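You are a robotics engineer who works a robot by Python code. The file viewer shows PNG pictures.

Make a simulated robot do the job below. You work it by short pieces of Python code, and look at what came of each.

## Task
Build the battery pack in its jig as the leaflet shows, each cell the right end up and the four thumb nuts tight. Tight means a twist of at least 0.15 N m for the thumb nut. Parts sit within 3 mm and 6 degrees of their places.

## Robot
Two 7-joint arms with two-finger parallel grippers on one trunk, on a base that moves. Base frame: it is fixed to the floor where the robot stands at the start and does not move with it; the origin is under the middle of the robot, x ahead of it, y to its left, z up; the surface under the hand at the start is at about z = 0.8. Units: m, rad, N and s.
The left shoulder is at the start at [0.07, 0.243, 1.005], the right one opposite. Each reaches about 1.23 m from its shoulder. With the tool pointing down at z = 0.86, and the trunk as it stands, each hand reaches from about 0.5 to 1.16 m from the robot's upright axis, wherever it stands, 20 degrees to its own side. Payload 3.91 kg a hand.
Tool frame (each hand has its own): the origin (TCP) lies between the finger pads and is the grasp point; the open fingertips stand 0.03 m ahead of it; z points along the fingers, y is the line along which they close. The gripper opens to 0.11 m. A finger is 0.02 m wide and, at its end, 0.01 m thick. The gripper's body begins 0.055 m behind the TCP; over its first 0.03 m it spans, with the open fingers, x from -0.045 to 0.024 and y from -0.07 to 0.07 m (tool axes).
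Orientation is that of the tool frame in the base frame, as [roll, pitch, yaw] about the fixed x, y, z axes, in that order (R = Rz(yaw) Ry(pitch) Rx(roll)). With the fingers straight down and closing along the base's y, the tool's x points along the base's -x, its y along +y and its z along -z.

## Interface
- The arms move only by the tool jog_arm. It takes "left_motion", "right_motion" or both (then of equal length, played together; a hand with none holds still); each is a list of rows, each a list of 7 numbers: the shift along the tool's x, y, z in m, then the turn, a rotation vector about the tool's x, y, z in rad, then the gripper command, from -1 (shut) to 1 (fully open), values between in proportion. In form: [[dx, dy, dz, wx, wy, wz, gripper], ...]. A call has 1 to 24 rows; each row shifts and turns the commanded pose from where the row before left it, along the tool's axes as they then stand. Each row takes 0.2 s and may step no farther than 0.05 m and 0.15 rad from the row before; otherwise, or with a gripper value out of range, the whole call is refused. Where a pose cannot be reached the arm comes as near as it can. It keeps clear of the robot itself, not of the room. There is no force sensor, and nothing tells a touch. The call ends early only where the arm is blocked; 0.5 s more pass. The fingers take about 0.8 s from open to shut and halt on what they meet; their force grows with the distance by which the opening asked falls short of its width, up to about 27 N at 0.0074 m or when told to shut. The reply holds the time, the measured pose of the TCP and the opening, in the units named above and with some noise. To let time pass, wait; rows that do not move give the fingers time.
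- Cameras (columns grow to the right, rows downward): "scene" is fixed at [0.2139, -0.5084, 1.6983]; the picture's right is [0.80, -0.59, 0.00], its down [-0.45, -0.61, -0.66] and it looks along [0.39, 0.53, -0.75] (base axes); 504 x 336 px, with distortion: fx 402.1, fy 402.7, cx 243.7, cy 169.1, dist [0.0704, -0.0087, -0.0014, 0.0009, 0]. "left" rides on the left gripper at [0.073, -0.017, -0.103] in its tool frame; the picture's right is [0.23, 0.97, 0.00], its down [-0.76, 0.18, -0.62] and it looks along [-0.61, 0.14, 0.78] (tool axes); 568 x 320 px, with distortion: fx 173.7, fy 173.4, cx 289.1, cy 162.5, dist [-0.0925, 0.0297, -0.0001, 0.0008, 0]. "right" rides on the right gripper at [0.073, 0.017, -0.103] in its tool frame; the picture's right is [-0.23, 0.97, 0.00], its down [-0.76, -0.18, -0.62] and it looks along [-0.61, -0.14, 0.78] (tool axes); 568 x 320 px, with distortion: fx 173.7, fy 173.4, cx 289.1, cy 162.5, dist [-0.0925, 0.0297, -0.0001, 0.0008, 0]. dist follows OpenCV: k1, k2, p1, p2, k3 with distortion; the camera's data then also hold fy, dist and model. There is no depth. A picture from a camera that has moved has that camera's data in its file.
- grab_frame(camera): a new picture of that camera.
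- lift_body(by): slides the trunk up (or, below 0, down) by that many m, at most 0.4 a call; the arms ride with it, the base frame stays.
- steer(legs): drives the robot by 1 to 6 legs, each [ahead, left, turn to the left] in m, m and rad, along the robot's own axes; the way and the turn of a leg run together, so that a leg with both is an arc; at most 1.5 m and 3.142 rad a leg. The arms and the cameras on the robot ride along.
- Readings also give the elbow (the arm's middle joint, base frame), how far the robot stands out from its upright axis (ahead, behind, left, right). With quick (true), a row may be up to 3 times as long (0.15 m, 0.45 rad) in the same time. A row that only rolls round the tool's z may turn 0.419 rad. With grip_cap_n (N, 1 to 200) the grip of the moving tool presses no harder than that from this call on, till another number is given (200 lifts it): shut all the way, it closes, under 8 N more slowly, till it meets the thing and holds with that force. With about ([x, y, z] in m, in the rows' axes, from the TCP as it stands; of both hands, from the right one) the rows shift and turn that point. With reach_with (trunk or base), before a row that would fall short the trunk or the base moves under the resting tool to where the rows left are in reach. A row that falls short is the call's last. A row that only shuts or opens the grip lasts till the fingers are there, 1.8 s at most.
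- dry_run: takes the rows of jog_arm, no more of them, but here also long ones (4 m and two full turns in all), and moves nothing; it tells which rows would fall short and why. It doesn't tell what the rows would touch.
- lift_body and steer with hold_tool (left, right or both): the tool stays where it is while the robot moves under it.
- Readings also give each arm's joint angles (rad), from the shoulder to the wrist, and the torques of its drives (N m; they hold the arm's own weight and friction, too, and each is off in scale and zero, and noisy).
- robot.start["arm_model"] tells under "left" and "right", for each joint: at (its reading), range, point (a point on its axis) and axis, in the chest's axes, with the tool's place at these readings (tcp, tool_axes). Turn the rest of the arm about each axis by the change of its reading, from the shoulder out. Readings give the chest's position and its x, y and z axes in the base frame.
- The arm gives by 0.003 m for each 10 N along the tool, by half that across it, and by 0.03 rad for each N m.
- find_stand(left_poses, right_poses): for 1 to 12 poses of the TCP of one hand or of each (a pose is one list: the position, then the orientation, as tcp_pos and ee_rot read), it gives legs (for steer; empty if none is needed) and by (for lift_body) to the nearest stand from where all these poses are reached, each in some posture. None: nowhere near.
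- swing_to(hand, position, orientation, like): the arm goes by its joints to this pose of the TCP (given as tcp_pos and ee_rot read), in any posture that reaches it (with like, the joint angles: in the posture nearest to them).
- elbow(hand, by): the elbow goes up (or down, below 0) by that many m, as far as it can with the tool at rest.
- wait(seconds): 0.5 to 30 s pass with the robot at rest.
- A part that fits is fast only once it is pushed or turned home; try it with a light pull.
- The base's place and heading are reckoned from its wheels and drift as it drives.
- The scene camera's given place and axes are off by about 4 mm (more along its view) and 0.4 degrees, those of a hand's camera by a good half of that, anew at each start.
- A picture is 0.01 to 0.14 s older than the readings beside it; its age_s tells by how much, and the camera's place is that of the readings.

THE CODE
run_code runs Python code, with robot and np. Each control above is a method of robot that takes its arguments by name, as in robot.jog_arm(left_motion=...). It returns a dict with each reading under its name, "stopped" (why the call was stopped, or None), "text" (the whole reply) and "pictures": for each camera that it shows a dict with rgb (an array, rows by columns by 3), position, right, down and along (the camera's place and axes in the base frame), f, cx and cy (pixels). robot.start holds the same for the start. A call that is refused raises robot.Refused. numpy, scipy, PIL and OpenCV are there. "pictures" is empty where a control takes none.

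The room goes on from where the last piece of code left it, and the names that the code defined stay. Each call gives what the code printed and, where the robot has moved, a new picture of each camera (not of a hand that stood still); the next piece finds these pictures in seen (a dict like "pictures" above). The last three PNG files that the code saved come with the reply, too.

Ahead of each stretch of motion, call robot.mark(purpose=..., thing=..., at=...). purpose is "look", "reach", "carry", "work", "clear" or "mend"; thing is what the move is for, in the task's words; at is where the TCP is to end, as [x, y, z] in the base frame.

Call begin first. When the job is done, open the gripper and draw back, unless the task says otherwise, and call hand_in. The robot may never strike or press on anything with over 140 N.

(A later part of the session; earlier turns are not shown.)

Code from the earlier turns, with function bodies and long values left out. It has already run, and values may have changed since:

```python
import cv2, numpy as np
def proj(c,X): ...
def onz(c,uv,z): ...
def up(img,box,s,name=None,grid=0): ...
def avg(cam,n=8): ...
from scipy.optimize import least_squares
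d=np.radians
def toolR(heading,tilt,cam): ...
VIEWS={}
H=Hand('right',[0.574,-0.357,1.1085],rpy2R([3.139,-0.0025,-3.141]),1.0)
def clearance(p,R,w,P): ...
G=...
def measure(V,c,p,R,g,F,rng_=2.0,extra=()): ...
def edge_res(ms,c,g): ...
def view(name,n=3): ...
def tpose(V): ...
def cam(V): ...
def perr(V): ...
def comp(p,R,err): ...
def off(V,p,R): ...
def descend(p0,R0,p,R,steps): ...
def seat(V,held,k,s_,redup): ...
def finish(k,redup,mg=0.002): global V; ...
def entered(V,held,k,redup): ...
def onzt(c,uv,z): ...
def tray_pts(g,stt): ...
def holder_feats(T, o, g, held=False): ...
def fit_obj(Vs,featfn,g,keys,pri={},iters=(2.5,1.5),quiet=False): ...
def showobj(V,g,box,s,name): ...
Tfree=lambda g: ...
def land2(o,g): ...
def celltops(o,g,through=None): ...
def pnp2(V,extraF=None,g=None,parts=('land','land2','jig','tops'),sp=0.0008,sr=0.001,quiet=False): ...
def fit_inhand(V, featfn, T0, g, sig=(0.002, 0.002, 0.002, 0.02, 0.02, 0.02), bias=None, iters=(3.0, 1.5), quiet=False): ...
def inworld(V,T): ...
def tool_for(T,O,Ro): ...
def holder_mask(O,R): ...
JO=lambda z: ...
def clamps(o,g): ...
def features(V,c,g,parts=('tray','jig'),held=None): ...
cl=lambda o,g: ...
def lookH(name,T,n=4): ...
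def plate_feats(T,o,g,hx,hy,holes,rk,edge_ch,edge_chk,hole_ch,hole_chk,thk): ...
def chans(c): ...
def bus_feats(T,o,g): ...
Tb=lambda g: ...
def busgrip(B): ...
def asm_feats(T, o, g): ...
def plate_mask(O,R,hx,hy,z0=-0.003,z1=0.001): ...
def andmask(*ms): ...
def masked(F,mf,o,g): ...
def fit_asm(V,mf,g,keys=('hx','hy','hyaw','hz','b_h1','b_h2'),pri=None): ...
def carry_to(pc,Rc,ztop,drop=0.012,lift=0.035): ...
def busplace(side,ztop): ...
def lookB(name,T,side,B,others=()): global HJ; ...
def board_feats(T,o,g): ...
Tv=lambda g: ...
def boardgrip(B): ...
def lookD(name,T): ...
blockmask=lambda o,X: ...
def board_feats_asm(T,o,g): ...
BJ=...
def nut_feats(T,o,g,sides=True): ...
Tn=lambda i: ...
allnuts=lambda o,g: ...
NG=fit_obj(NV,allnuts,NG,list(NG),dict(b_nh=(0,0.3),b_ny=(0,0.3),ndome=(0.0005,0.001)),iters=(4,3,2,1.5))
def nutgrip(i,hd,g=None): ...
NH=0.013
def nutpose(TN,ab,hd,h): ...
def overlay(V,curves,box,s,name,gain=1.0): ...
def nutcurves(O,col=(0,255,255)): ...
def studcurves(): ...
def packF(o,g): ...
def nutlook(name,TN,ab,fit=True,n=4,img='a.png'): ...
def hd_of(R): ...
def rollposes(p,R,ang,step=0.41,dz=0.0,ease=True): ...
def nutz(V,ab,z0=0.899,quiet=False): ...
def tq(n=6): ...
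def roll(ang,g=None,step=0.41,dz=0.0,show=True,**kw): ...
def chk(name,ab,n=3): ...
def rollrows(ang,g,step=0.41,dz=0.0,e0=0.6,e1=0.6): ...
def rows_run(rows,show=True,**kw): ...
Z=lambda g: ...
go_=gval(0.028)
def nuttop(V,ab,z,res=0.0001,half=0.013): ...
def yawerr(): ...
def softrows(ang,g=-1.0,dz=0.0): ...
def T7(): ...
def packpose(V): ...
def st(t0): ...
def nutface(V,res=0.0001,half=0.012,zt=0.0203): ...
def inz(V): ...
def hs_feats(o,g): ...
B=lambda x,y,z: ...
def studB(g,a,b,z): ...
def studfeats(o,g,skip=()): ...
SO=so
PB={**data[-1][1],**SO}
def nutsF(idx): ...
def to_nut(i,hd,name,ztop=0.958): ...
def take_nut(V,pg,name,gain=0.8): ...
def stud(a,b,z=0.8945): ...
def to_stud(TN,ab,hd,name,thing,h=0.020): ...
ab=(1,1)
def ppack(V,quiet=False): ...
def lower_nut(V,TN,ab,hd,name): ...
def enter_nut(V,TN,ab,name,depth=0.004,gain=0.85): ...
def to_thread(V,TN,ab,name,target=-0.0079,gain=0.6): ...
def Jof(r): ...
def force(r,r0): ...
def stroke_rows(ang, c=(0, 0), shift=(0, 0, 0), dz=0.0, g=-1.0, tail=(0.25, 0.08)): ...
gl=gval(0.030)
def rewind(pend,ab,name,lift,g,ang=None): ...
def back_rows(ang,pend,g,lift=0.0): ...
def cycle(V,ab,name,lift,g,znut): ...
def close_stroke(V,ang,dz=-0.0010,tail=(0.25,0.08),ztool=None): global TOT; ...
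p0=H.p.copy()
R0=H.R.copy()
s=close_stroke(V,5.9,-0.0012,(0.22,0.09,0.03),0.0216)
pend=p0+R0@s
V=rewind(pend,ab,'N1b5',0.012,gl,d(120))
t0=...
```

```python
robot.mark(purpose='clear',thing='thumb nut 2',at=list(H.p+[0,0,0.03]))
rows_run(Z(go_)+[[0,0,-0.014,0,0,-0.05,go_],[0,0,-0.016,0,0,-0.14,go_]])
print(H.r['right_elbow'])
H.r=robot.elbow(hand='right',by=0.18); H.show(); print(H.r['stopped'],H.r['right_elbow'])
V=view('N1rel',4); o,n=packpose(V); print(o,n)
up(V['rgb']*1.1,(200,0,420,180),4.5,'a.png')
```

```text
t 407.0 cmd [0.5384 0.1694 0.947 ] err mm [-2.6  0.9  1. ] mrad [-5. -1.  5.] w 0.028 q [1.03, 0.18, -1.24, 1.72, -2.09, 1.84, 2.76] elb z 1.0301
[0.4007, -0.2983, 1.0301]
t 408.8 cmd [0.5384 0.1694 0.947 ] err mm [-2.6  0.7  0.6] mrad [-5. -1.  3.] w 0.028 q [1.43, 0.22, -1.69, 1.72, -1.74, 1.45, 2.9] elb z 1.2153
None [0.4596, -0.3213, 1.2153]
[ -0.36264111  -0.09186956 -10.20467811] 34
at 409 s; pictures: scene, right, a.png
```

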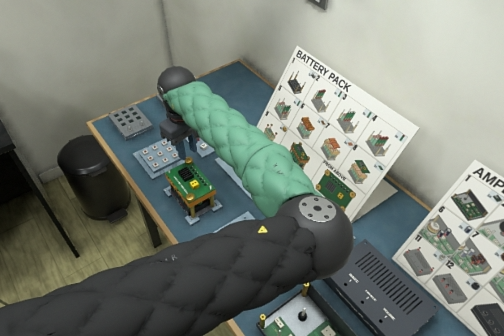

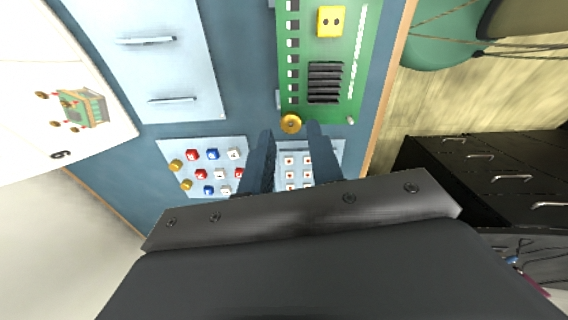

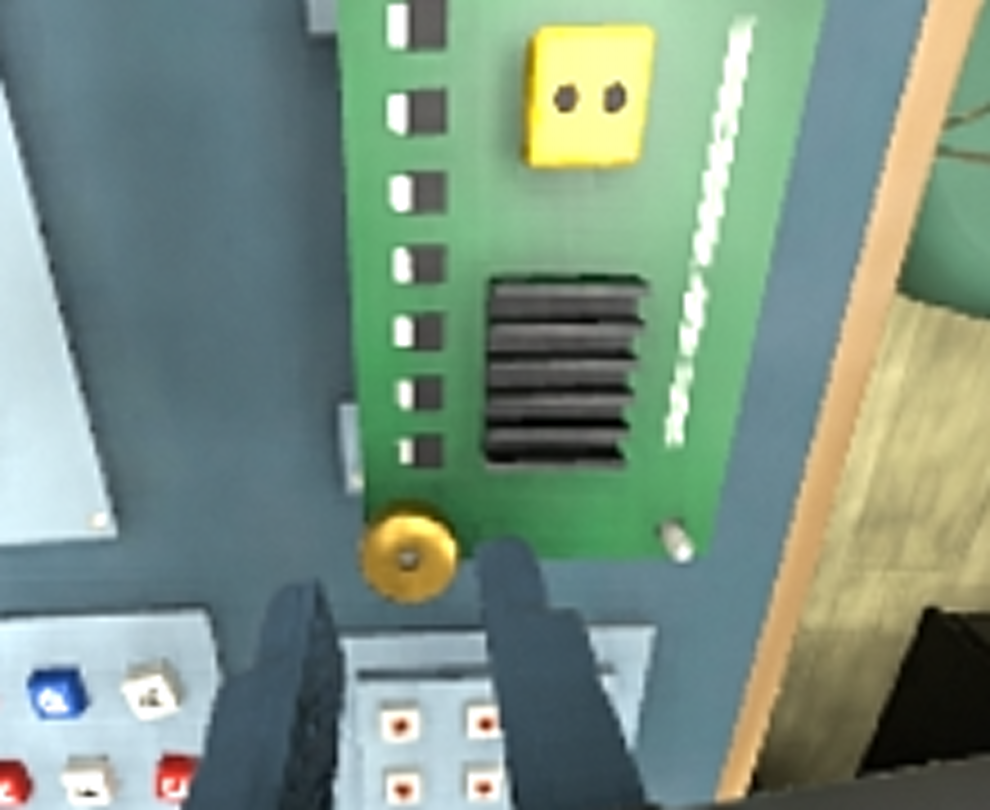

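```python
PB.update(vx=BJ['vx']+o[0]*1e-3*0.5-0.0003,vy=BJ['vy']+o[1]*1e-3*0.5-0.00008,vyaw=BJ['vyaw']+0.5*o[2]*1e-3-0.006)
ERRN=[np.array([-0.0036,0.0010,0.0024]),np.array([-0.002,0.001,-0.001])]
def to_nut(i,hd,h0,lift=0.008,ztop=0.96,hover=0.018):
    pg,Rg=nutgrip(i,hd); pc,Rc=comp(pg+[0,0,hover],Rg,ERRN)
    a=pc+[0,0,0.012]; st_=H.p+[0,0,lift]
    m1=H.p+0.4*(a-H.p); m1[2]=ztop
    m2=H.p+0.85*(a-H.p); m2[2]=0.5*(ztop+a[2])
    Rm=lambda t:toolR(d(h0+t*(hd-h0)),0,1)
    wps=[(m1,Rm(0.42)),(m2,Rm(0.82)),(a,Rm(0.97))]
    if lift>0.012: wps=[(st_,Rm(0.03))]+wps
    pl=H.plan(wps,v=0.04,w=0.147,ease=False)
    pl+=[(pc+[0,0,0.004],Rc),(pc,Rc)]
    return pl,pg,Rg
pl,pg,Rg=to_nut(2,105,hd_of(H.R))
P=np.array([q for q,_ in pl]); near=(np.abs(P[:,0]-0.5036)<0.075)&(np.abs(P[:,1]-0.116)<0.1); print(len(pl),'lowest over the pack',P[near,2].min().round(3)); t=H.dry(pl); print(t)
assert 'every row' in t and len(pl)<=24 and P[near,2].min()>0.944
robot.mark(purpose='reach',thing='thumb nut 3',at=list(pg))
H.run(pl,go_)
V=view('N2pre',3); pnp2(V,nutsF([2,3]),NG,parts=('land2','clamps')); print(off(V,pg+[0,0,0.018],Rg))
up(V['rgb'],(214,100,364,220),6,'a.png')
```

```text
24 lowest over the pack 0.951
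every row is in reach
t 414.0 cmd [ 0.6644 -0.178   0.8556] err mm [-3.1  0.8  2.4] mrad [-2. -1.  3.] w 0.028 q [1.46, 0.68, -1.86, 1.66, -1.7, 1.22, -0.83] elb z 1.2282
pnp n 121 rms 0.73 e [ 0.24 -0.21  0.65  0.03  0.11  2.13] sd [0.06 0.15 0.21] err [[-2.5, 0.9, 2.7], [0.6, -0.5, 5.8]]
off mm [ 1.13 -0.13  0.28] mrad [ 2.6 -1.5  6.8]
at 414 s; pictures: scene, right, a.png
```

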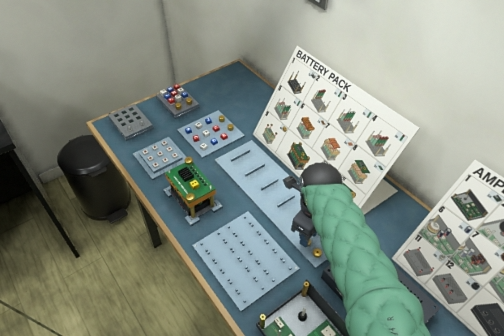

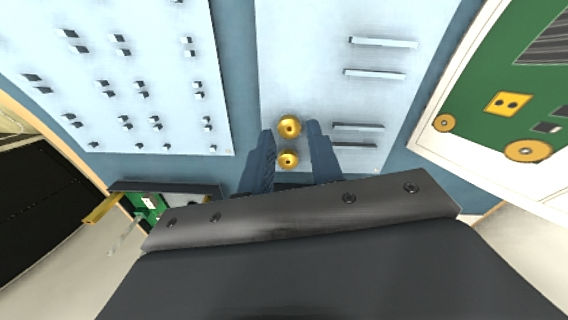

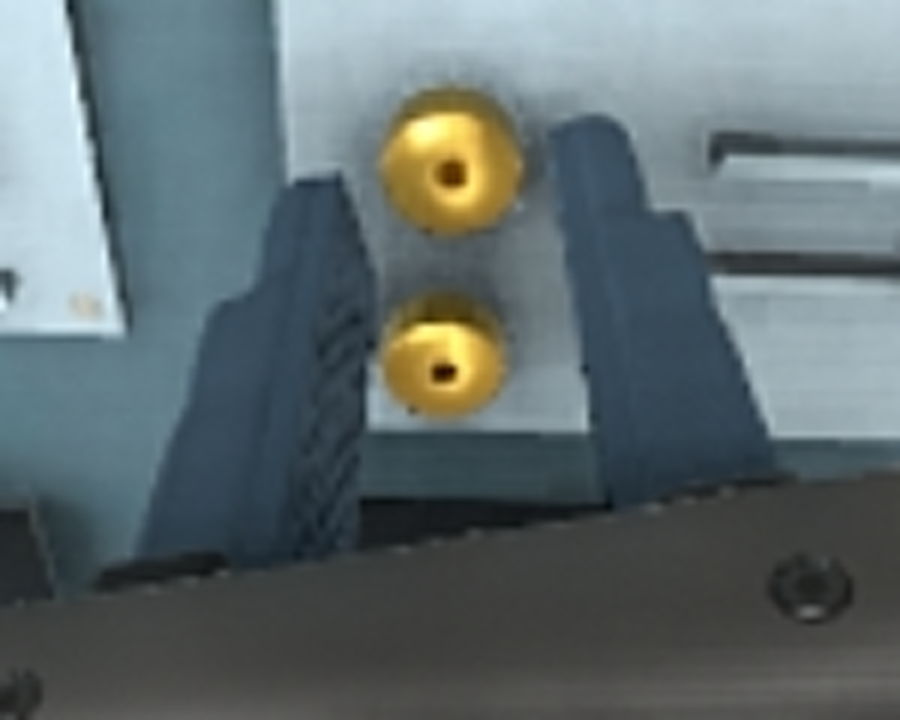

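```python
def down_take(V,pg,Rg,name):
    e=perr(V); e=[0.7*e[0]+0.3*ERRN[0]-np.array([0,0,0.0002]),0.5*e[1]]
    pc,Rc=comp(pg,Rg,e)
    H.run(descend(H.p,H.R,pc,Rc,[0.008,0.007,0.003]),show=False)
    W=view(name+'at',3); pnp2(W,nutsF(LEFTN),NG,parts=('land2','clamps')); print(off(W,pg,Rg))
    return take_nut(W,pg,name+'grip',0.6)
LEFTN=[2,3]
V,TN=down_take(V,pg,Rg,'N2')
```

```text
pnp n 110 rms 0.73 e [-0.35  0.41  0.79 -0.45  0.33  5.71] sd [0.05 0.16 0.21] err [[-1.1, 1.0, 1.5], [2.4, -1.6, 10.7]]
off mm [ 1.66  0.14 -0.88] mrad [ 2.1 -1.4  7.8]
t 416.4 cmd [ 0.6626 -0.178   0.8382] err mm [-1.4  1.7  1.1] mrad [ 5.  2. -3.] w 0.0199 q [1.44, 0.67, -1.87, 1.63, -1.72, 1.19, -0.82] elb z 1.222
inhand n 28 rms 0.50 d [-0.24 -0.33  0.36  0.01 -1.7  -0.  ] [] sd [0.36 0.12 0.61 3.99 9.5  1.  ]
in hand [ 0.24 -0.33 20.11] prior z 0.020471908878244904
at 416 s; pictures: scene, right, a.png
```

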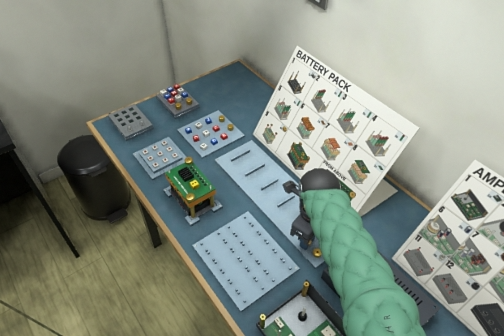

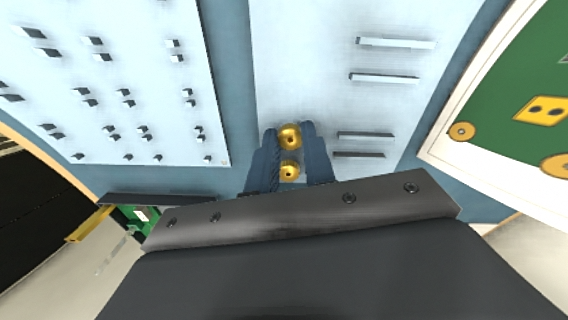

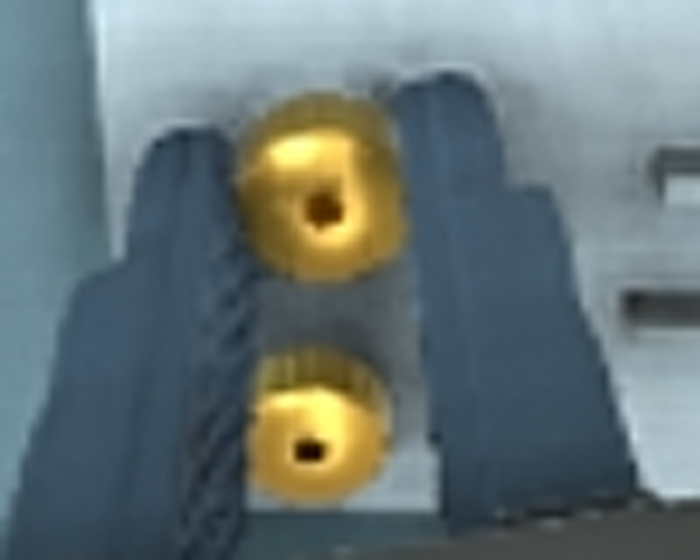

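```python
ab=(1,-1); HD0=251
V,T=to_stud(TN,ab,HD0,'N2top','thumb nut 3')
```

```text
23 every row is in reach
lowest over the pack 0.945
t 422.1 cmd [0.5363 0.0599 0.9452] err mm [-4.5  0.8  1.5] mrad [-4.  1. -5.] w 0.0198 q [1.57, 0.4, -1.84, 1.87, -1.66, 1.31, -2.89] elb z 1.277
pack [ -0.32  -0.32 -13.34] 33 off mm [ 0.84 -0.56 -1.31] mrad [-1.  -0.  -3.1] [[-2.8, 0.7, 1.1], [-4.0, 2.0, -4.1]] [5.934, 0.0]
inhand n 25 rms 0.60 d [-0.11 -0.02  0.26 -0.06 -0.85 -0.  ] [] sd [0.29 0.12 0.47 3.99 9.4  1.  ]
in hand [ 0.36 -0.35 19.86]
nut-stud [ 0.82 -0.7  18.95]
at 422 s; pictures: scene, right, a.png
```

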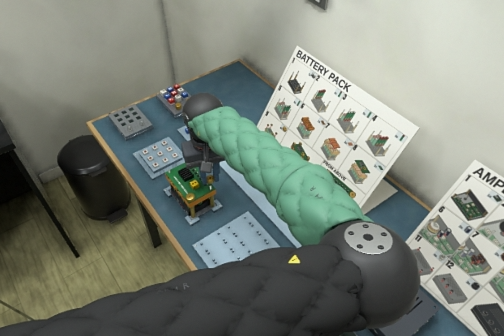

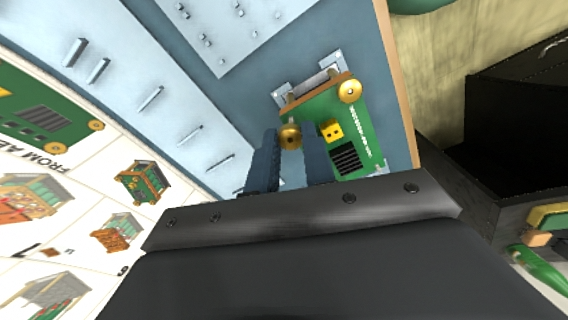

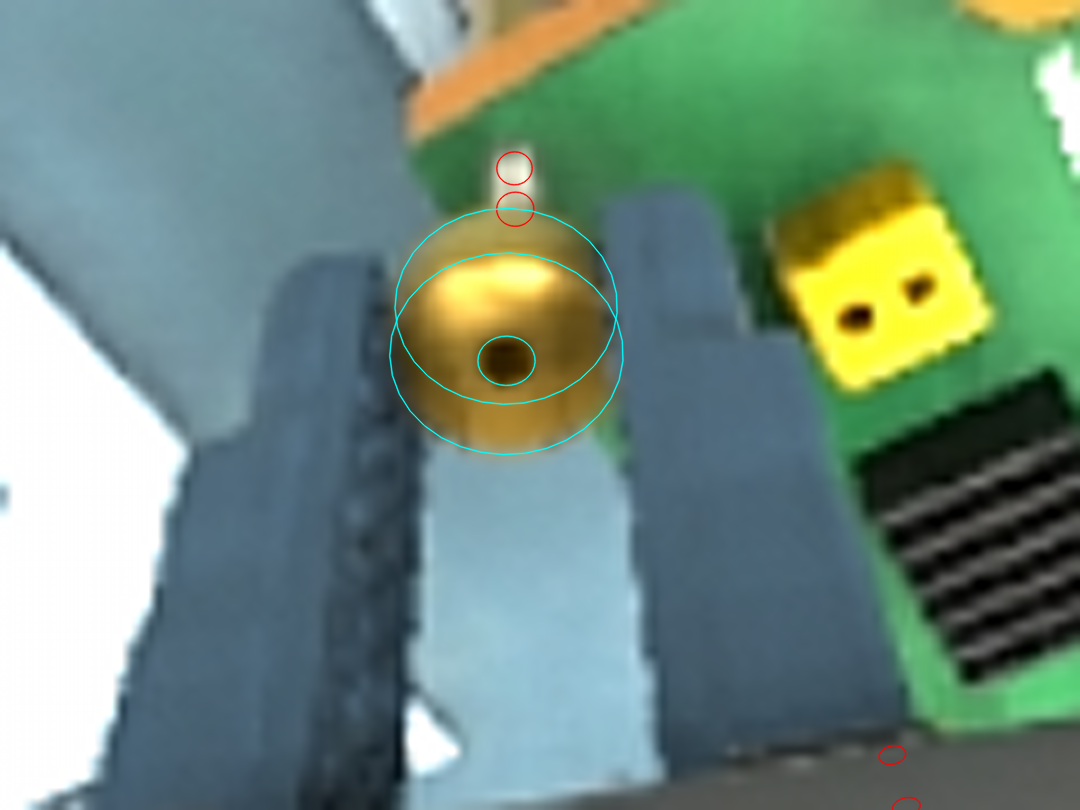

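```python
TN=(np.array([0.0003,-0.0003,0.0200]),TN[1]); HD0=250
V=lower_nut(V,TN,ab,HD0,'N2hov')
```

```text
t 423.0 cmd [0.5358 0.0603 0.928 ] err mm [-1.7  1.5  0.5] mrad [ 1. -3.  3.] w 0.0198 q [1.54, 0.39, -1.86, 1.86, -1.7, 1.28, -2.88] elb z 1.2687
pnp n 179 rms 0.47 e [-0.96  0.16  0.38 -0.34 -0.54 -0.25] sd [0.14 0.11 0.13] err [[-2.5, 1.6, 0.8], [0.7, -2.9, 2.6]]
inhand [ 0.3 -0.3 20. ] nut bottom - stud tip [0.62 0.73 1.31] tq [46.29, 0.87, 18.9, 0.54, 0.15, 0.08, -0.05]
at 423 s; pictures: scene, right, a.png
```

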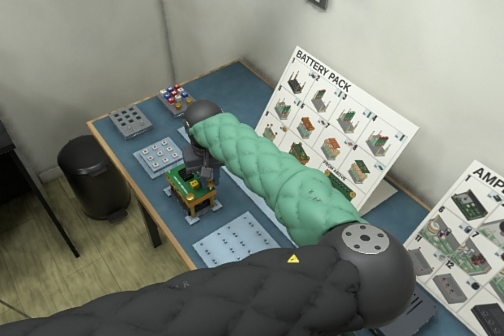

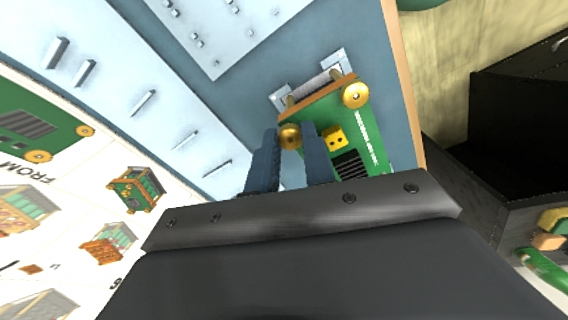

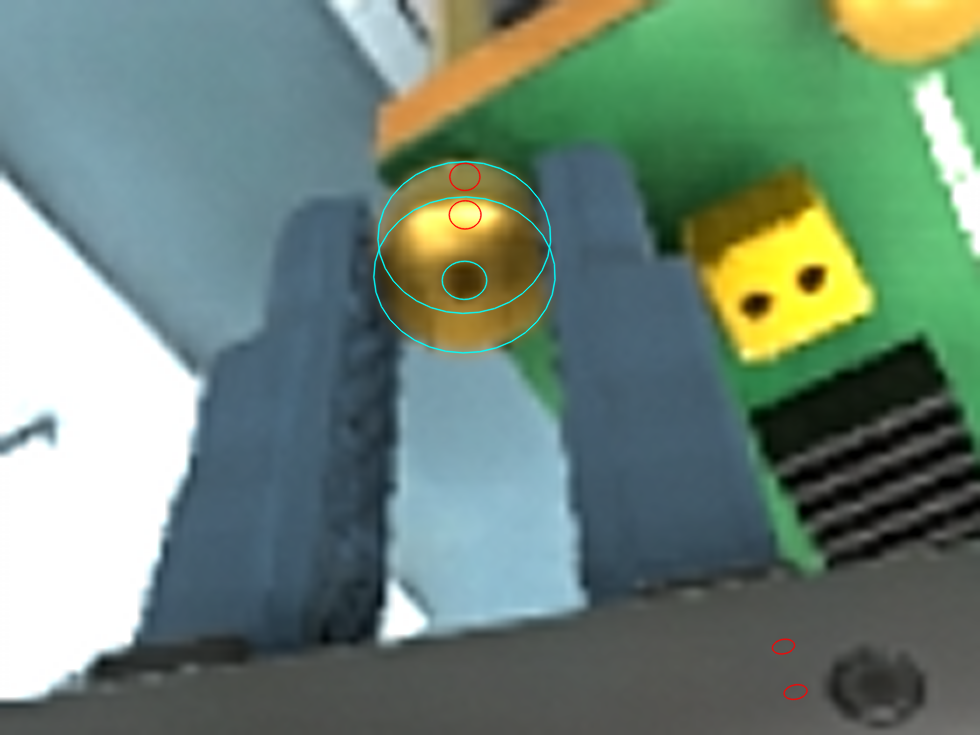

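```python
Vh=V
V,T=enter_nut(V,TN,ab,'N2in',gain=0.75)
F=force(V['r'],Vh['r']); o=V['O']-stud(*ab)-[0,0,NH]; print('force',F.round(1))
if o[2]<-0.0027 and F[2]<3:
    V,T=to_thread(V,TN,ab,'N2in2',gain=0.3); print('force',force(V['r'],Vh['r']).round(1))
```

```text
t 424.3 cmd [0.5353 0.0598 0.9227] err mm [-2.   1.7  3.2] mrad [ 2. -3.  3.] w 0.0198 q [1.54, 0.39, -1.86, 1.86, -1.7, 1.28, -2.88] elb z 1.2659
pnp n 176 rms 0.45 e [-1.17  0.25 -0.26 -0.38 -0.75  0.4 ] sd [0.14 0.11 0.13] err [[-2.7, 1.0, 1.7], [3.3, -3.2, 2.7]]
inhand [ 1.34 -0.35 18.59] nut bottom - stud tip [-0.34 -1.36 -1.69] tq [45.34, 2.29, 17.17, 0.71, 0.29, 0.76, -0.05]
force [1.  3.1 1. ]
at 424 s; pictures: scene, right, a.png
```

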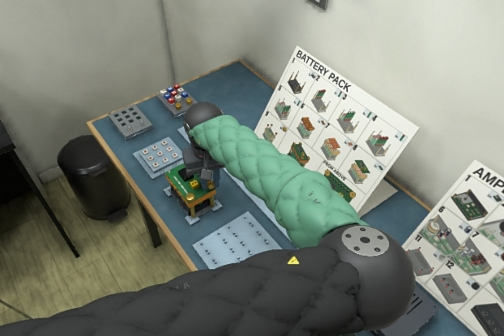

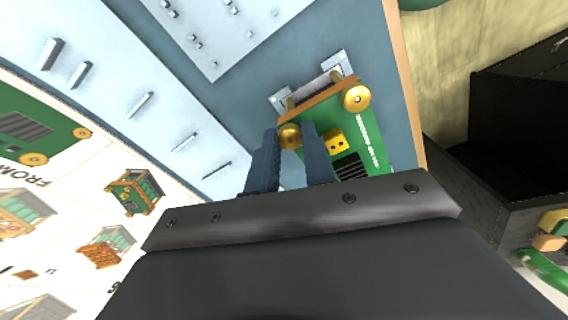

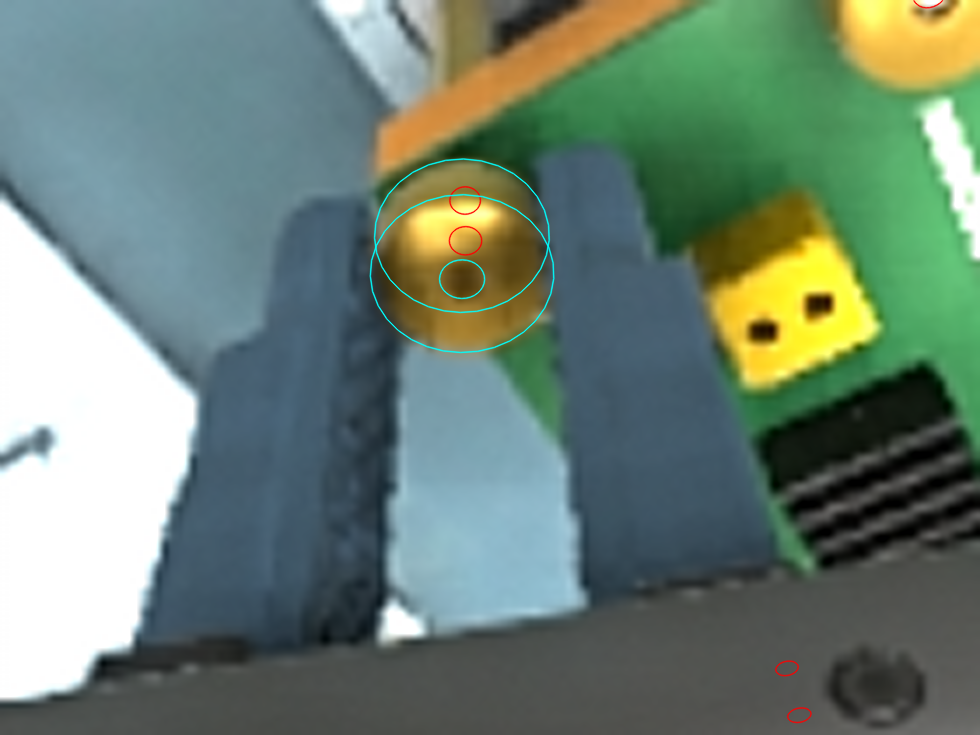

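```python
O=inworld(V,TN)[0]; o=O-stud(*ab)-[0,0,NH]; print((o*1e3).round(2))
dz=-0.0078-o[2]; a=H.p+[0.0001,0.0004,dz/3]
H.run([(a,H.R)]+descend(a,H.R,a+[0,0,2*dz/3],H.R,[1,1]))
V,T=nutlook('N2in2',TN,ab,fit=False); print('force',force(V['r'],Vh['r']).round(1),inz(V)); nutz(V,ab,0.9)
```

```text
[-0.03 -0.35 -3.1 ]
t 425.0 cmd [0.5354 0.0602 0.918 ] err mm [-1.9  0.4  2.8] mrad [ 1. -2.  3.] w 0.0198 q [1.53, 0.39, -1.87, 1.86, -1.71, 1.27, -2.88] elb z 1.2626
pnp n 172 rms 0.56 e [-0.64  0.06 -0.27 -1.15  0.5  -1.03] sd [0.12 0.14 0.13] err [[-2.7, 0.9, 1.8], [0.8, -1.8, 1.9]]
inhand [ 0.3 -0.3 20. ] nut bottom - stud tip [ 0.01 -0.06 -7.66] tq [44.69, -0.56, 17.32, 2.61, 0.58, 0.32, 0.04]
force [3.  0.7 1.1] [ 3.000e-01 -1.000e-02  1.974e+01]
nut top z 0.9001 lateral -0.03 mm n 16 tcp z 0.9198
at 425 s; pictures: scene, right, a.png
```

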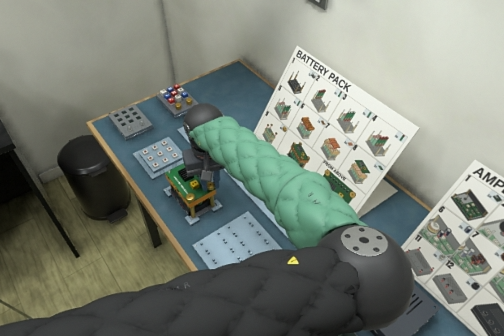

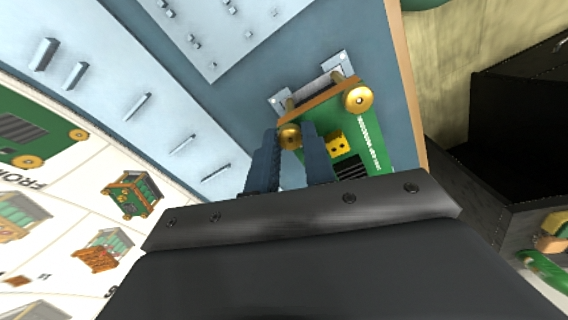

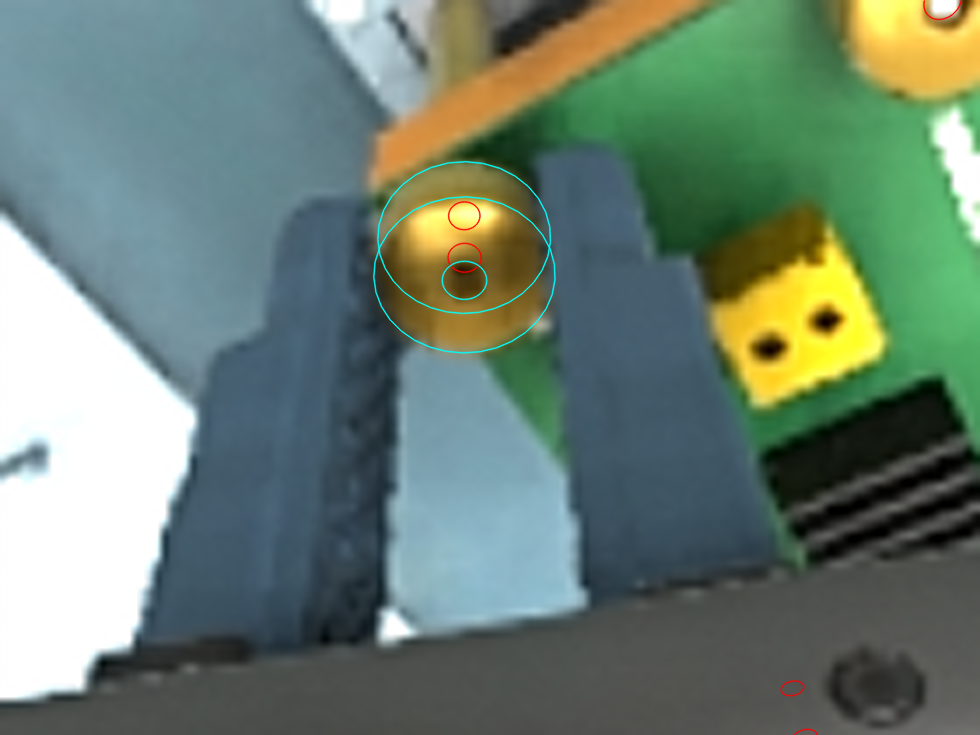

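```python
robot.mark(purpose='work',thing='thumb nut 3',at=list(stud(*ab,0.918)))
ANG=5.85; TOT=0; p0=H.p.copy()
rows=[[0,0,0.001,0,0,0.05,-1.0]]+stroke_rows(ANG-0.05,(0.0002,-0.0002),(0.0003,0,0),-0.0004)
t0=H.r['time_s']; rows_run(rows,show=False); st(t0); TOT+=ANG
W=chk('N2s1',ab); print(inz(W))
V=rewind([p0[0]+0.0004,p0[1]-0.0002,0.8993+0.021-0.0018],ab,'N2b1',0,go_)
overlay(V,studcurves()+nutcurves(np.r_[stud(*ab)[:2],V['nz']]),(224,90,364,200),7,'a.png',1.2)
```

```text
dt 3.8 hd -85.0 T7 -0.02 yaw 5.9 w 0.0198 z 0.9184 [41.87, 3.39, 16.76, 4.22, 0.21, 0.82, -0.02] 2.896
pnp n 186 rms 0.78 e [-1.03  0.17  0.56 -1.52  0.56  0.6 ] sd [0.13 0.15 0.11] err [[-3.1, 0.8, 2.4], [-4.8, -2.5, -4.6]]
nut top z 0.8993 lateral 0.03 mm n 18 tcp z 0.9190
hd -85 tcp-stud [-0.4  0.1] tq [41.87, 3.39, 16.76, 4.22, 0.21, 0.82, -0.02] [0.175, -5.934]
[ 0.3  -0.31 19.43]
dt 3.9 hd -109.9 T7 -0.03 yaw -4.3 w 0.0276 z 0.9183 [45.91, 0.23, 18.84, 0.94, 0.23, 0.26, -0.03] -2.88
nut top z 0.8992 lateral 0.11 mm n 31 tcp z 0.9190
nut in tool [ 0.35  0.03 19.61] tcp-stud [0.2 0.1] err [-2.7  1.   0.5] [6.109, 0.0]
at 433 s; pictures: scene, right, a.png
```

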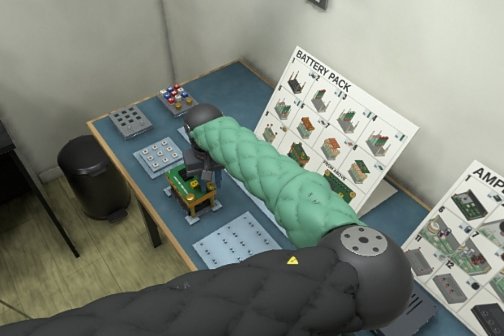

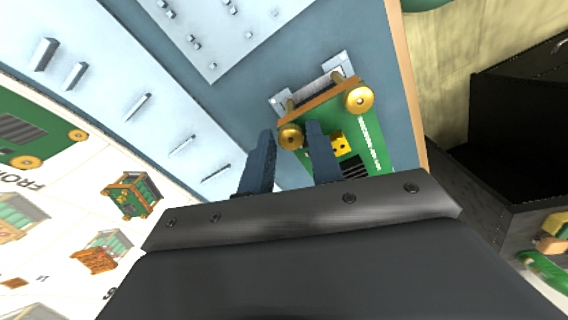

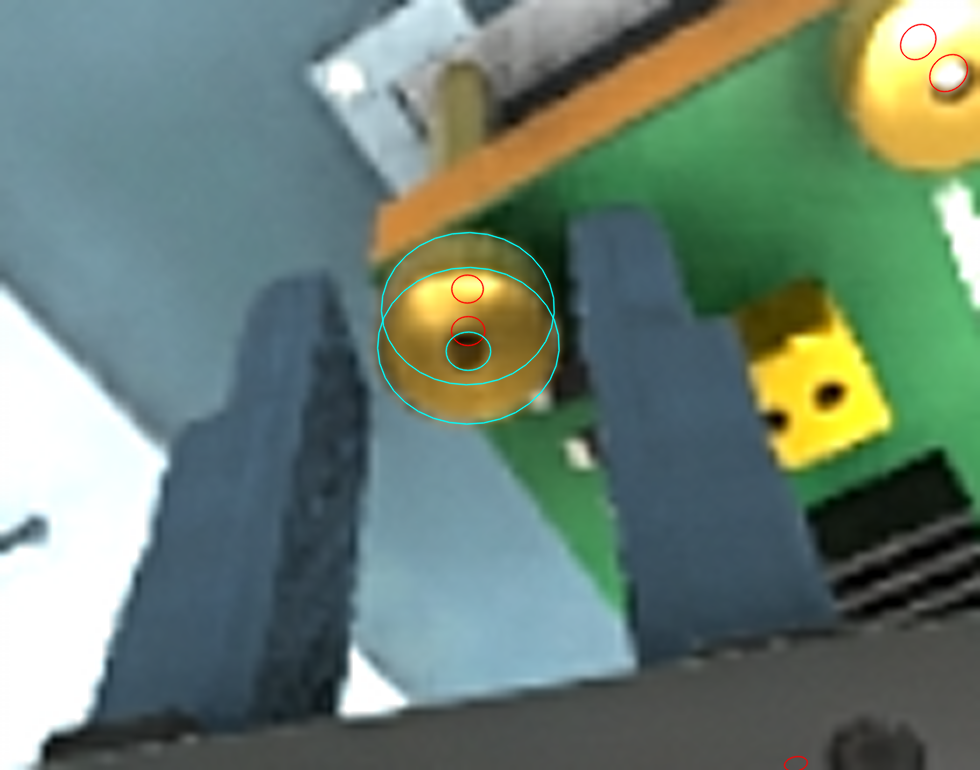

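```python
def cycle(V,ab,name,lift,g,znut,ez=0.001):
    p0=H.p.copy(); R0=H.R.copy(); s=close_stroke(V,ANG,-0.0011)
    print('  turns %.2f'%(TOT/2/np.pi),'elbow z',H.r['right_elbow'][2])
    pend=p0+R0@s; pend[2]=znut+0.0214-ez
    W=rewind(pend,ab,name+'b',lift,g)
    assert abs(W['nz']-(V['nz']-0.00065))<0.0006,'height'
    return W
for k,zn in ((2,0.8986),(3,0.8980),(4,0.8973)):
    V=cycle(V,ab,'N2c%d'%k,0,go_,zn)
overlay(V,[],(224,90,364,200),7,'a.png',1.2)
```

```text
dt 4.2 hd -85.0 T7 -0.34 yaw -0.1 w 0.0209 z 0.9183 [44.81, 2.12, 18.52, 3.9, -0.26, 0.45, -0.34] 2.896
  turns 1.86 elbow z 1.1124
dt 4.0 hd -109.9 T7 -0.03 yaw -3.3 w 0.0278 z 0.9193 [46.65, 0.12, 18.84, 1.0, 0.25, 0.25, -0.03] -2.882
nut top z 0.8984 lateral 0.12 mm n 33 tcp z 0.9190
nut in tool [-0.49 -0.43 20.33] tcp-stud [-0.6 -0.6] err [-3.3  0.5  0. ] [6.109, 0.0]
dt 4.8 hd -85.0 T7 0.01 yaw -3.1 w 0.0197 z 0.9175 [47.15, -2.01, 20.61, 6.91, 0.36, -0.06, 0.01] 2.892
  turns 2.79 elbow z 1.1141
dt 4.5 hd -109.9 T7 -0.02 yaw -3.3 w 0.0276 z 0.9182 [46.22, 0.73, 18.76, 1.27, 0.09, 0.1, -0.02] -2.878
nut top z 0.8981 lateral 0.24 mm n 31 tcp z 0.9182
nut in tool [-0.3  -0.66 20.17] tcp-stud [-0.5 -0.2] err [-3.5  0.6 -0.2] [5.934, 0.0]
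dt 4.4 hd -85.0 T7 -0.40 yaw -1.1 w 0.0208 z 0.9188 [40.51, 0.08, 15.55, 5.87, 0.8, 0.34, -0.4] 2.899
  turns 3.72 elbow z 1.1162
dt 3.9 hd -109.9 T7 0.07 yaw -3.3 w 0.0276 z 0.9165 [45.92, 0.37, 18.83, 1.1, 0.13, 0.2, 0.07] -2.88
nut top z 0.8976 lateral 0.32 mm n 25 tcp z 0.9167
nut in tool [-0.06 -0.89 18.97] tcp-stud [-0.6 -0.1] err [-3.9  0.7 -1. ] [5.934, 0.0]
at 458 s; pictures: scene, a.png
```

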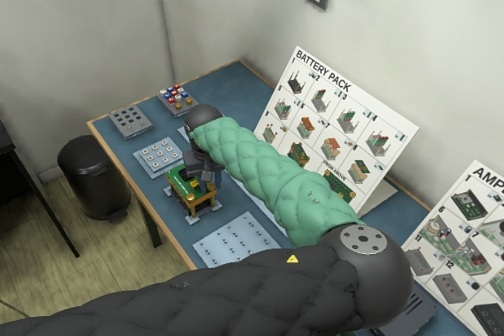

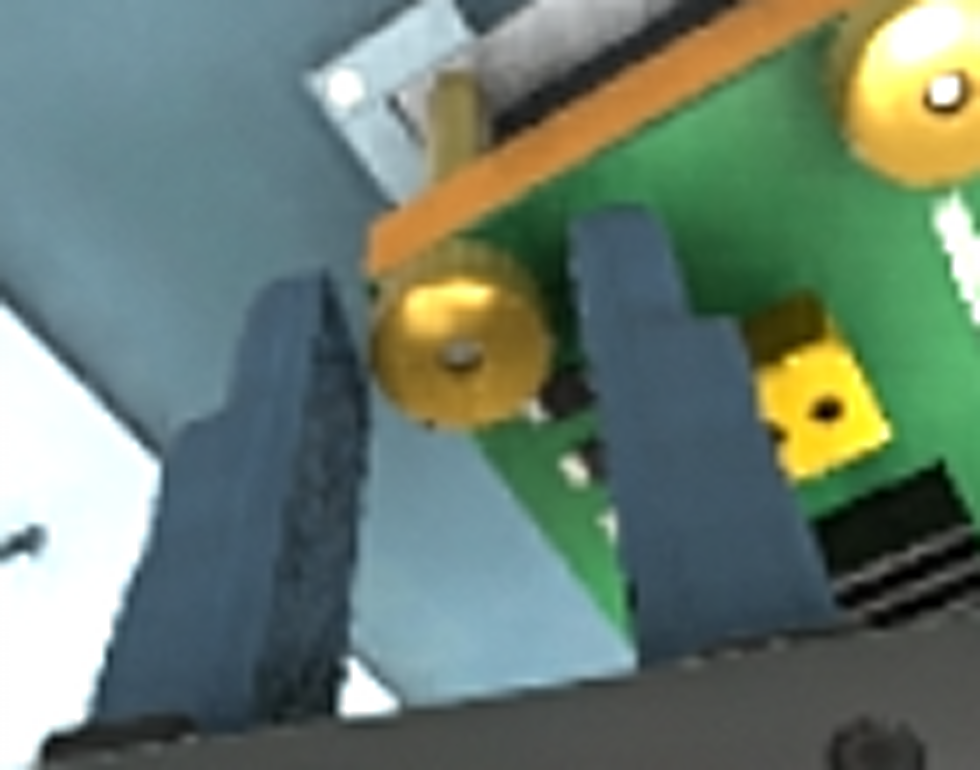

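```python
p0=H.p.copy(); R0=H.R.copy()
s=close_stroke(V,ANG,-0.0012,(0.22,0.09,0.03),0.0214)
W=view('N2s5',3); print(packpose(W),inz(W),'turns %.2f'%(TOT/2/np.pi)); nutz(W,ab,0.897)
pend=p0+R0@s; pend[2]=0.9188
V=rewind(pend,ab,'N2b5',0,go_,d(180))
up(V['rgb']*1.1,(224,90,364,200),6,'a.png')
```

```text
dt 4.2 hd -85.0 T7 -0.08 yaw -3.1 w 0.0209 z 0.9191 [42.56, 1.25, 17.37, 5.83, 0.55, 0.46, -0.08] 2.897
(array([-0.15495215, -1.47768101,  3.6244306 ]), np.int64(18)) [ 0.3  -0.1  19.93] turns 4.66
nut top z 0.8965 lateral 0.89 mm n 12 tcp z 0.9188
dt 2.9 hd 95.0 T7 0.00 yaw -3.5 w 0.0276 z 0.9188 [45.85, -0.2, 19.53, 2.28, 0.22, 0.21, 0.0] -0.188
nut top z 0.8974 lateral -0.45 mm n 29 tcp z 0.9185
nut in tool [6.200e-01 1.000e-02 2.144e+01] tcp-stud [ 0.3 -0.9] err [-3.3  0.  -0.3] [3.316, -2.793]
at 466 s; pictures: scene, right, a.png
```

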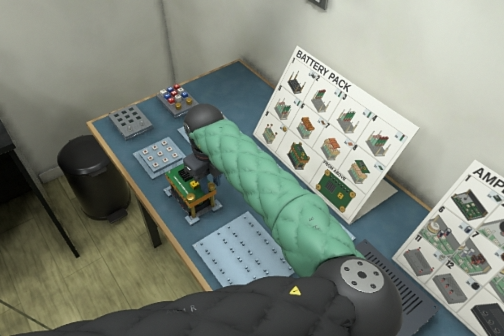

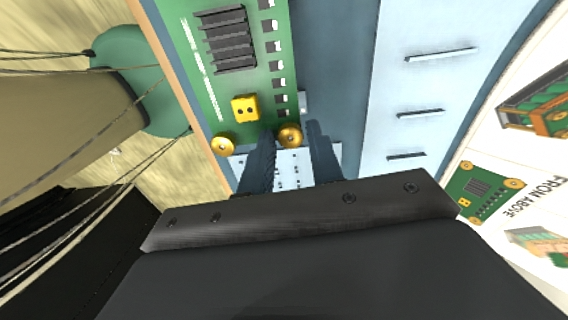

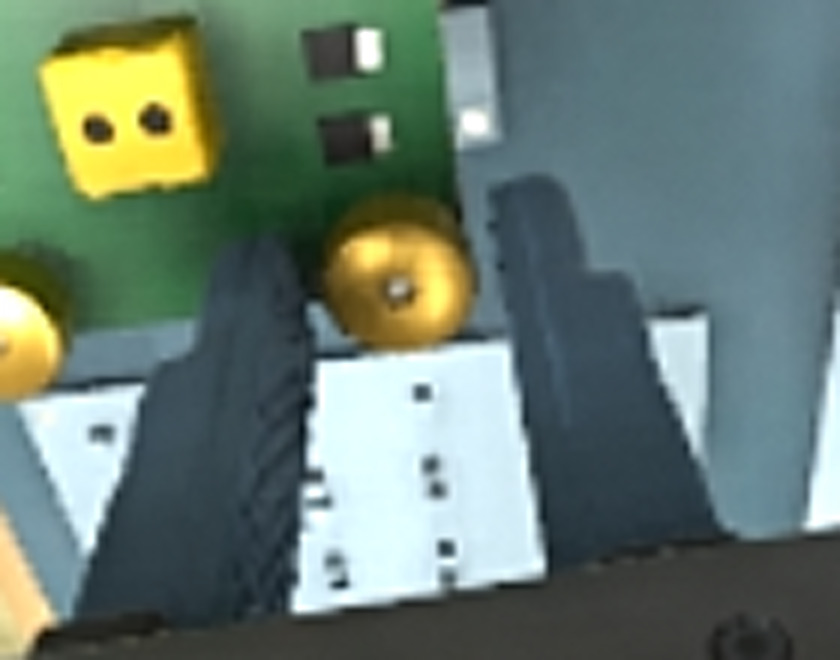

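```python
def snug(V,fast,nmax=7,step=0.13):
    c=V['c']; t0=H.r['time_s']
    rows_run([[float(0.5*c[0]),float(0.5*c[1]),0,0,0,0,-1.0]]+Z(-1),show=False); st(t0)
    t0=H.r['time_s']; rows_run(stroke_rows(fast,(0,0),(0,0,0),-0.0005,tail=(0.2,0.08,0.03)),show=False); st(t0)
    ws=[H.r['right_grip_width']]
    for k in range(nmax):
        t0=H.r['time_s']; rows_run([[0,0,0,0,0,step-0.025,-1.0],[0,0,0,0,0,0.025,-1.0]],show=False); st(t0)
        ws.append(H.r['right_grip_width'])
        if ws[-1]>=0.0204 and min(ws)<=0.0200: print('climbed a ridge'); break
snug(V,d(108))
```

```text
dt 0.7 hd 95.0 T7 -0.02 yaw -2.5 w 0.0209 z 0.9185 [44.99, -1.68, 18.7, 3.73, 0.53, -0.06, -0.02] -0.187
dt 2.0 hd -13.0 T7 -0.14 yaw 2.5 w 0.0204 z 0.9166 [44.19, 2.37, 17.85, 3.43, 0.06, 0.63, -0.14] 1.674
dt 0.6 hd -20.5 T7 -0.15 yaw -3.5 w 0.0196 z 0.9165 [43.87, 2.82, 17.43, 3.57, 0.13, 0.73, -0.15] 1.796
dt 0.7 hd -27.9 T7 0.17 yaw -6.5 w 0.0196 z 0.9184 [44.91, 3.21, 18.81, 3.92, 0.22, 0.83, 0.17] 1.922
dt 0.6 hd -35.4 T7 -0.05 yaw -8.5 w 0.0205 z 0.9184 [44.26, 3.22, 17.81, 3.44, 0.28, 1.02, -0.05] 2.047
climbed a ridge
at 470 s; pictures: scene, right
```

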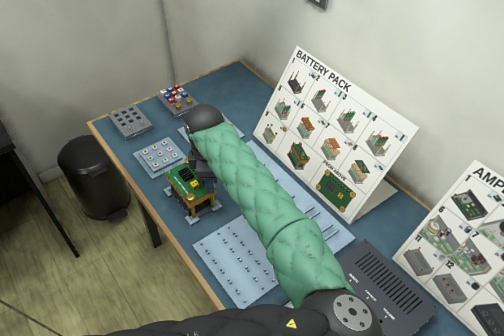

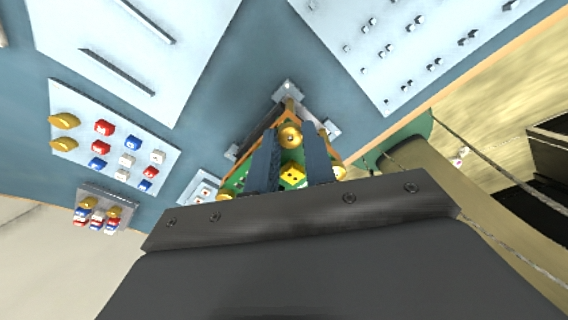

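```python
def nut_height(names,ab,z0=0.8968,quiet=False):
    # height of a nut's top over the board, from its outline, with the pack's own pose in each view
    out=[]
    for nm in names:
        W=VIEWS[nm]; o,n=packpose(W); g=dict(BJ); g['vx']+=o[0]*1e-3; g['vy']+=o[1]*1e-3; g['vyaw']+=o[2]*1e-3; g.update(SO)
        s=studB(g,*ab,0); c=cam(W); p,R=tpose(W); gg={**G,**NG}; l=np.cross([0,0,1.],c['position']-s); l/=np.linalg.norm(l)
        Tz=lambda g:(np.array([s[0]+g['qx'],s[1]+g['qy'],g['qz']]),np.eye(3))
        upd=lambda z:{**gg,'qx':z[1]*l[0],'qy':z[1]*l[1],'qz':z[0]}
        z=np.array([z0,0.])
        for rg in (3.0,1.5):
            F=nut_feats(Tz,c['position'],upd(z))[1:]
            for f in F: f['own']=('r',)+tuple(ab)
            ms=measure(W,c,p,R,upd(z),F,rg)
            if not ms: break
            z=least_squares(lambda z:np.r_[edge_res(ms,c,upd(z)),z[1]/0.0007],z,x_scale=1e-3,loss='soft_l1').x
        v=c['position']-np.r_[s[:2],0.897]
        if not quiet: print(nm,ab,'z %.4f lat %.2f n %d board n %d view az %.0f tilt %.0f'%(z[0],z[1]*1e3,sum(m[1].sum() for m in ms),n,np.degrees(np.arctan2(v[1],v[0])),np.degrees(np.arctan2(np.hypot(v[0],v[1]),v[2]))))
        out.append(z[0])
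    return out
V=view('N2end',6)
nut_height(['N2b5','N2end','N2s5','N2c4b','N2b1'],(1,-1))
nut_height(['N2b5','N2top','N2c4b','N0end','N0s11'],(-1,-1))
nut_height(['N1rel','N1b5','N1c4b','N2b5'],(1,1))
up(V['rgb']*1.1,(204,80,374,210),6,'a.png')
```

```text
N2b5 (1, -1) z 0.8960 lat 0.07 n 24 board n 27 view az 83 tilt 30
N2end (1, -1) z 0.8958 lat -0.07 n 9 board n 9 view az -48 tilt 31
N2s5 (1, -1) z 0.8977 lat -0.18 n 11 board n 18 view az -98 tilt 31
N2c4b (1, -1) z 0.8981 lat -0.30 n 23 board n 29 view az -123 tilt 31
N2b1 (1, -1) z 0.8999 lat -0.45 n 21 board n 26 view az -122 tilt 31
N2b5 (-1, -1) z 0.8964 lat -0.23 n 11 board n 27 view az 46 tilt 39
N2top (-1, -1) z 0.8971 lat 0.18 n 16 board n 33 view az -71 tilt 24
N2c4b (-1, -1) z 0.8973 lat 0.31 n 16 board n 29 view az -72 tilt 28
N0end (-1, -1) z 0.8957 lat -0.02 n 10 board n 59 view az 2 tilt 31
N0s11 (-1, -1) z 0.8982 lat 0.21 n 13 board n 21 view az -176 tilt 30
N1rel (1, 1) z 0.8970 lat -0.28 n 17 board n 34 view az -91 tilt 26
N1b5 (1, 1) z 0.8973 lat 0.36 n 25 board n 30 view az 6 tilt 31
N1c4b (1, 1) z 0.8969 lat -0.41 n 22 board n 33 view az -120 tilt 31
N2b5 (1, 1) z 0.8968 lat 0.00 n 0 board n 27 view az -79 tilt 17
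at 470 s; pictures: a.png
```

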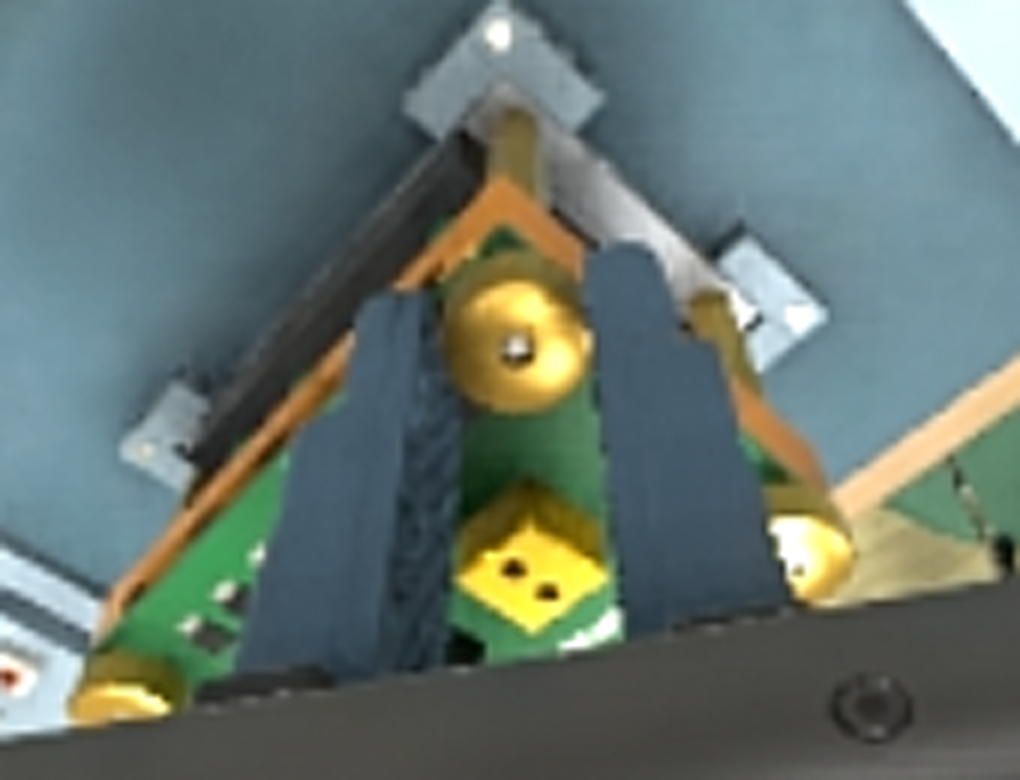

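```python
up(VIEWS['N0at']['rgb']*1.3,(0,130,240,300),4,'a.png',20)
sc=avg('scene',4); print(sc.keys())
up(VIEWS['N2pre']['rgb']*1.5,(80,140,400,260),3.5,'b.png',20)
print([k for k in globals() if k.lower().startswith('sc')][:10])
```

```text
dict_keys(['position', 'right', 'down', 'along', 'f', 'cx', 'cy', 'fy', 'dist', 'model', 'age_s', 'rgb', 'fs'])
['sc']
at 470 s; pictures: a.png, b.png
```

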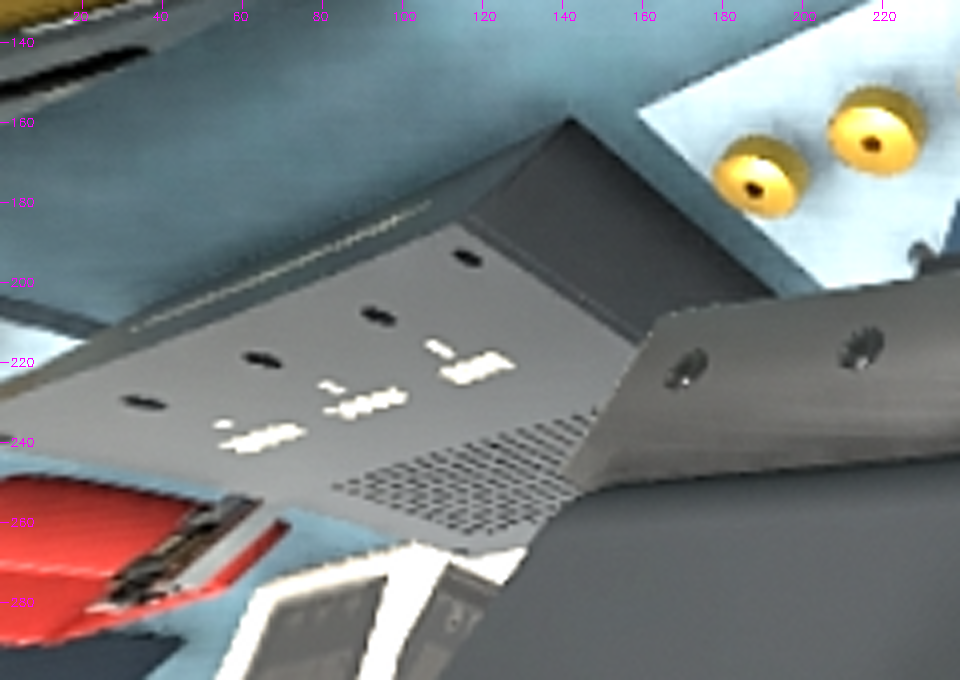

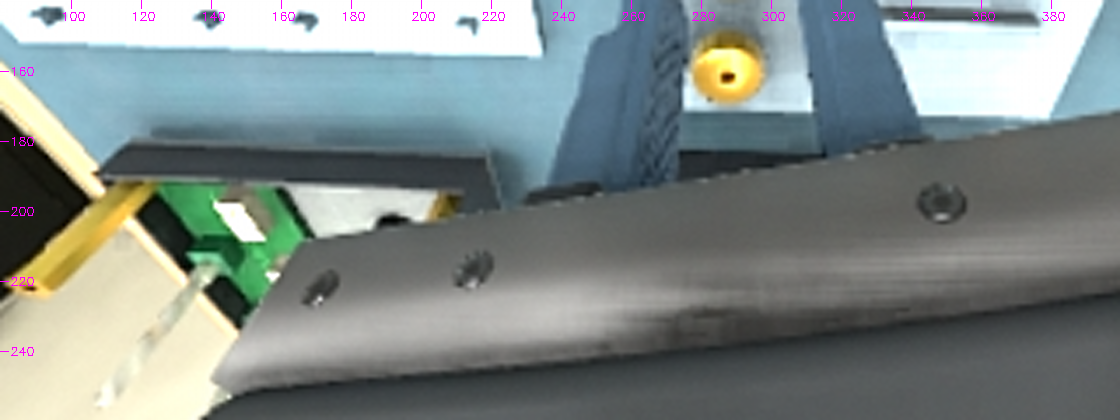

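```python
c=cam(VIEWS['N0at']); b0=onz(c,(141.8,158.5),0.800); b1=onz(c,(192,203),0.800); print('base',b0.round(4),b1.round(4))
zs=np.linspace(0.8,0.9,101); uv=proj(c,np.c_[np.full(101,b0[0]),np.full(101,b0[1]),zs]); k=np.argmin(np.linalg.norm(uv-[113.5,184.5],axis=1)); print('top z',zs[k],uv[k])
zt=zs[k]
Pbox=np.array([[x,y,zt] for x in np.arange(b0[0],0.78,0.003) for y in np.arange(b0[1],-0.34,-0.003)])
for hd in (75,90,105,120):
    pg,Rg=nutgrip(3,hd); print(hd,round(clearance(pg,Rg,0.028,Pbox),4))
```

```text
base [ 0.6288 -0.2661  0.8   ] [ 0.7105 -0.2676  0.8   ]
top z 0.8400000000000001 [113.26392903 184.69839727]
75 0.0337
90 0.0408
105 0.0337
120 0.0278
at 470 s; pictures: none, as the robot has not moved
```

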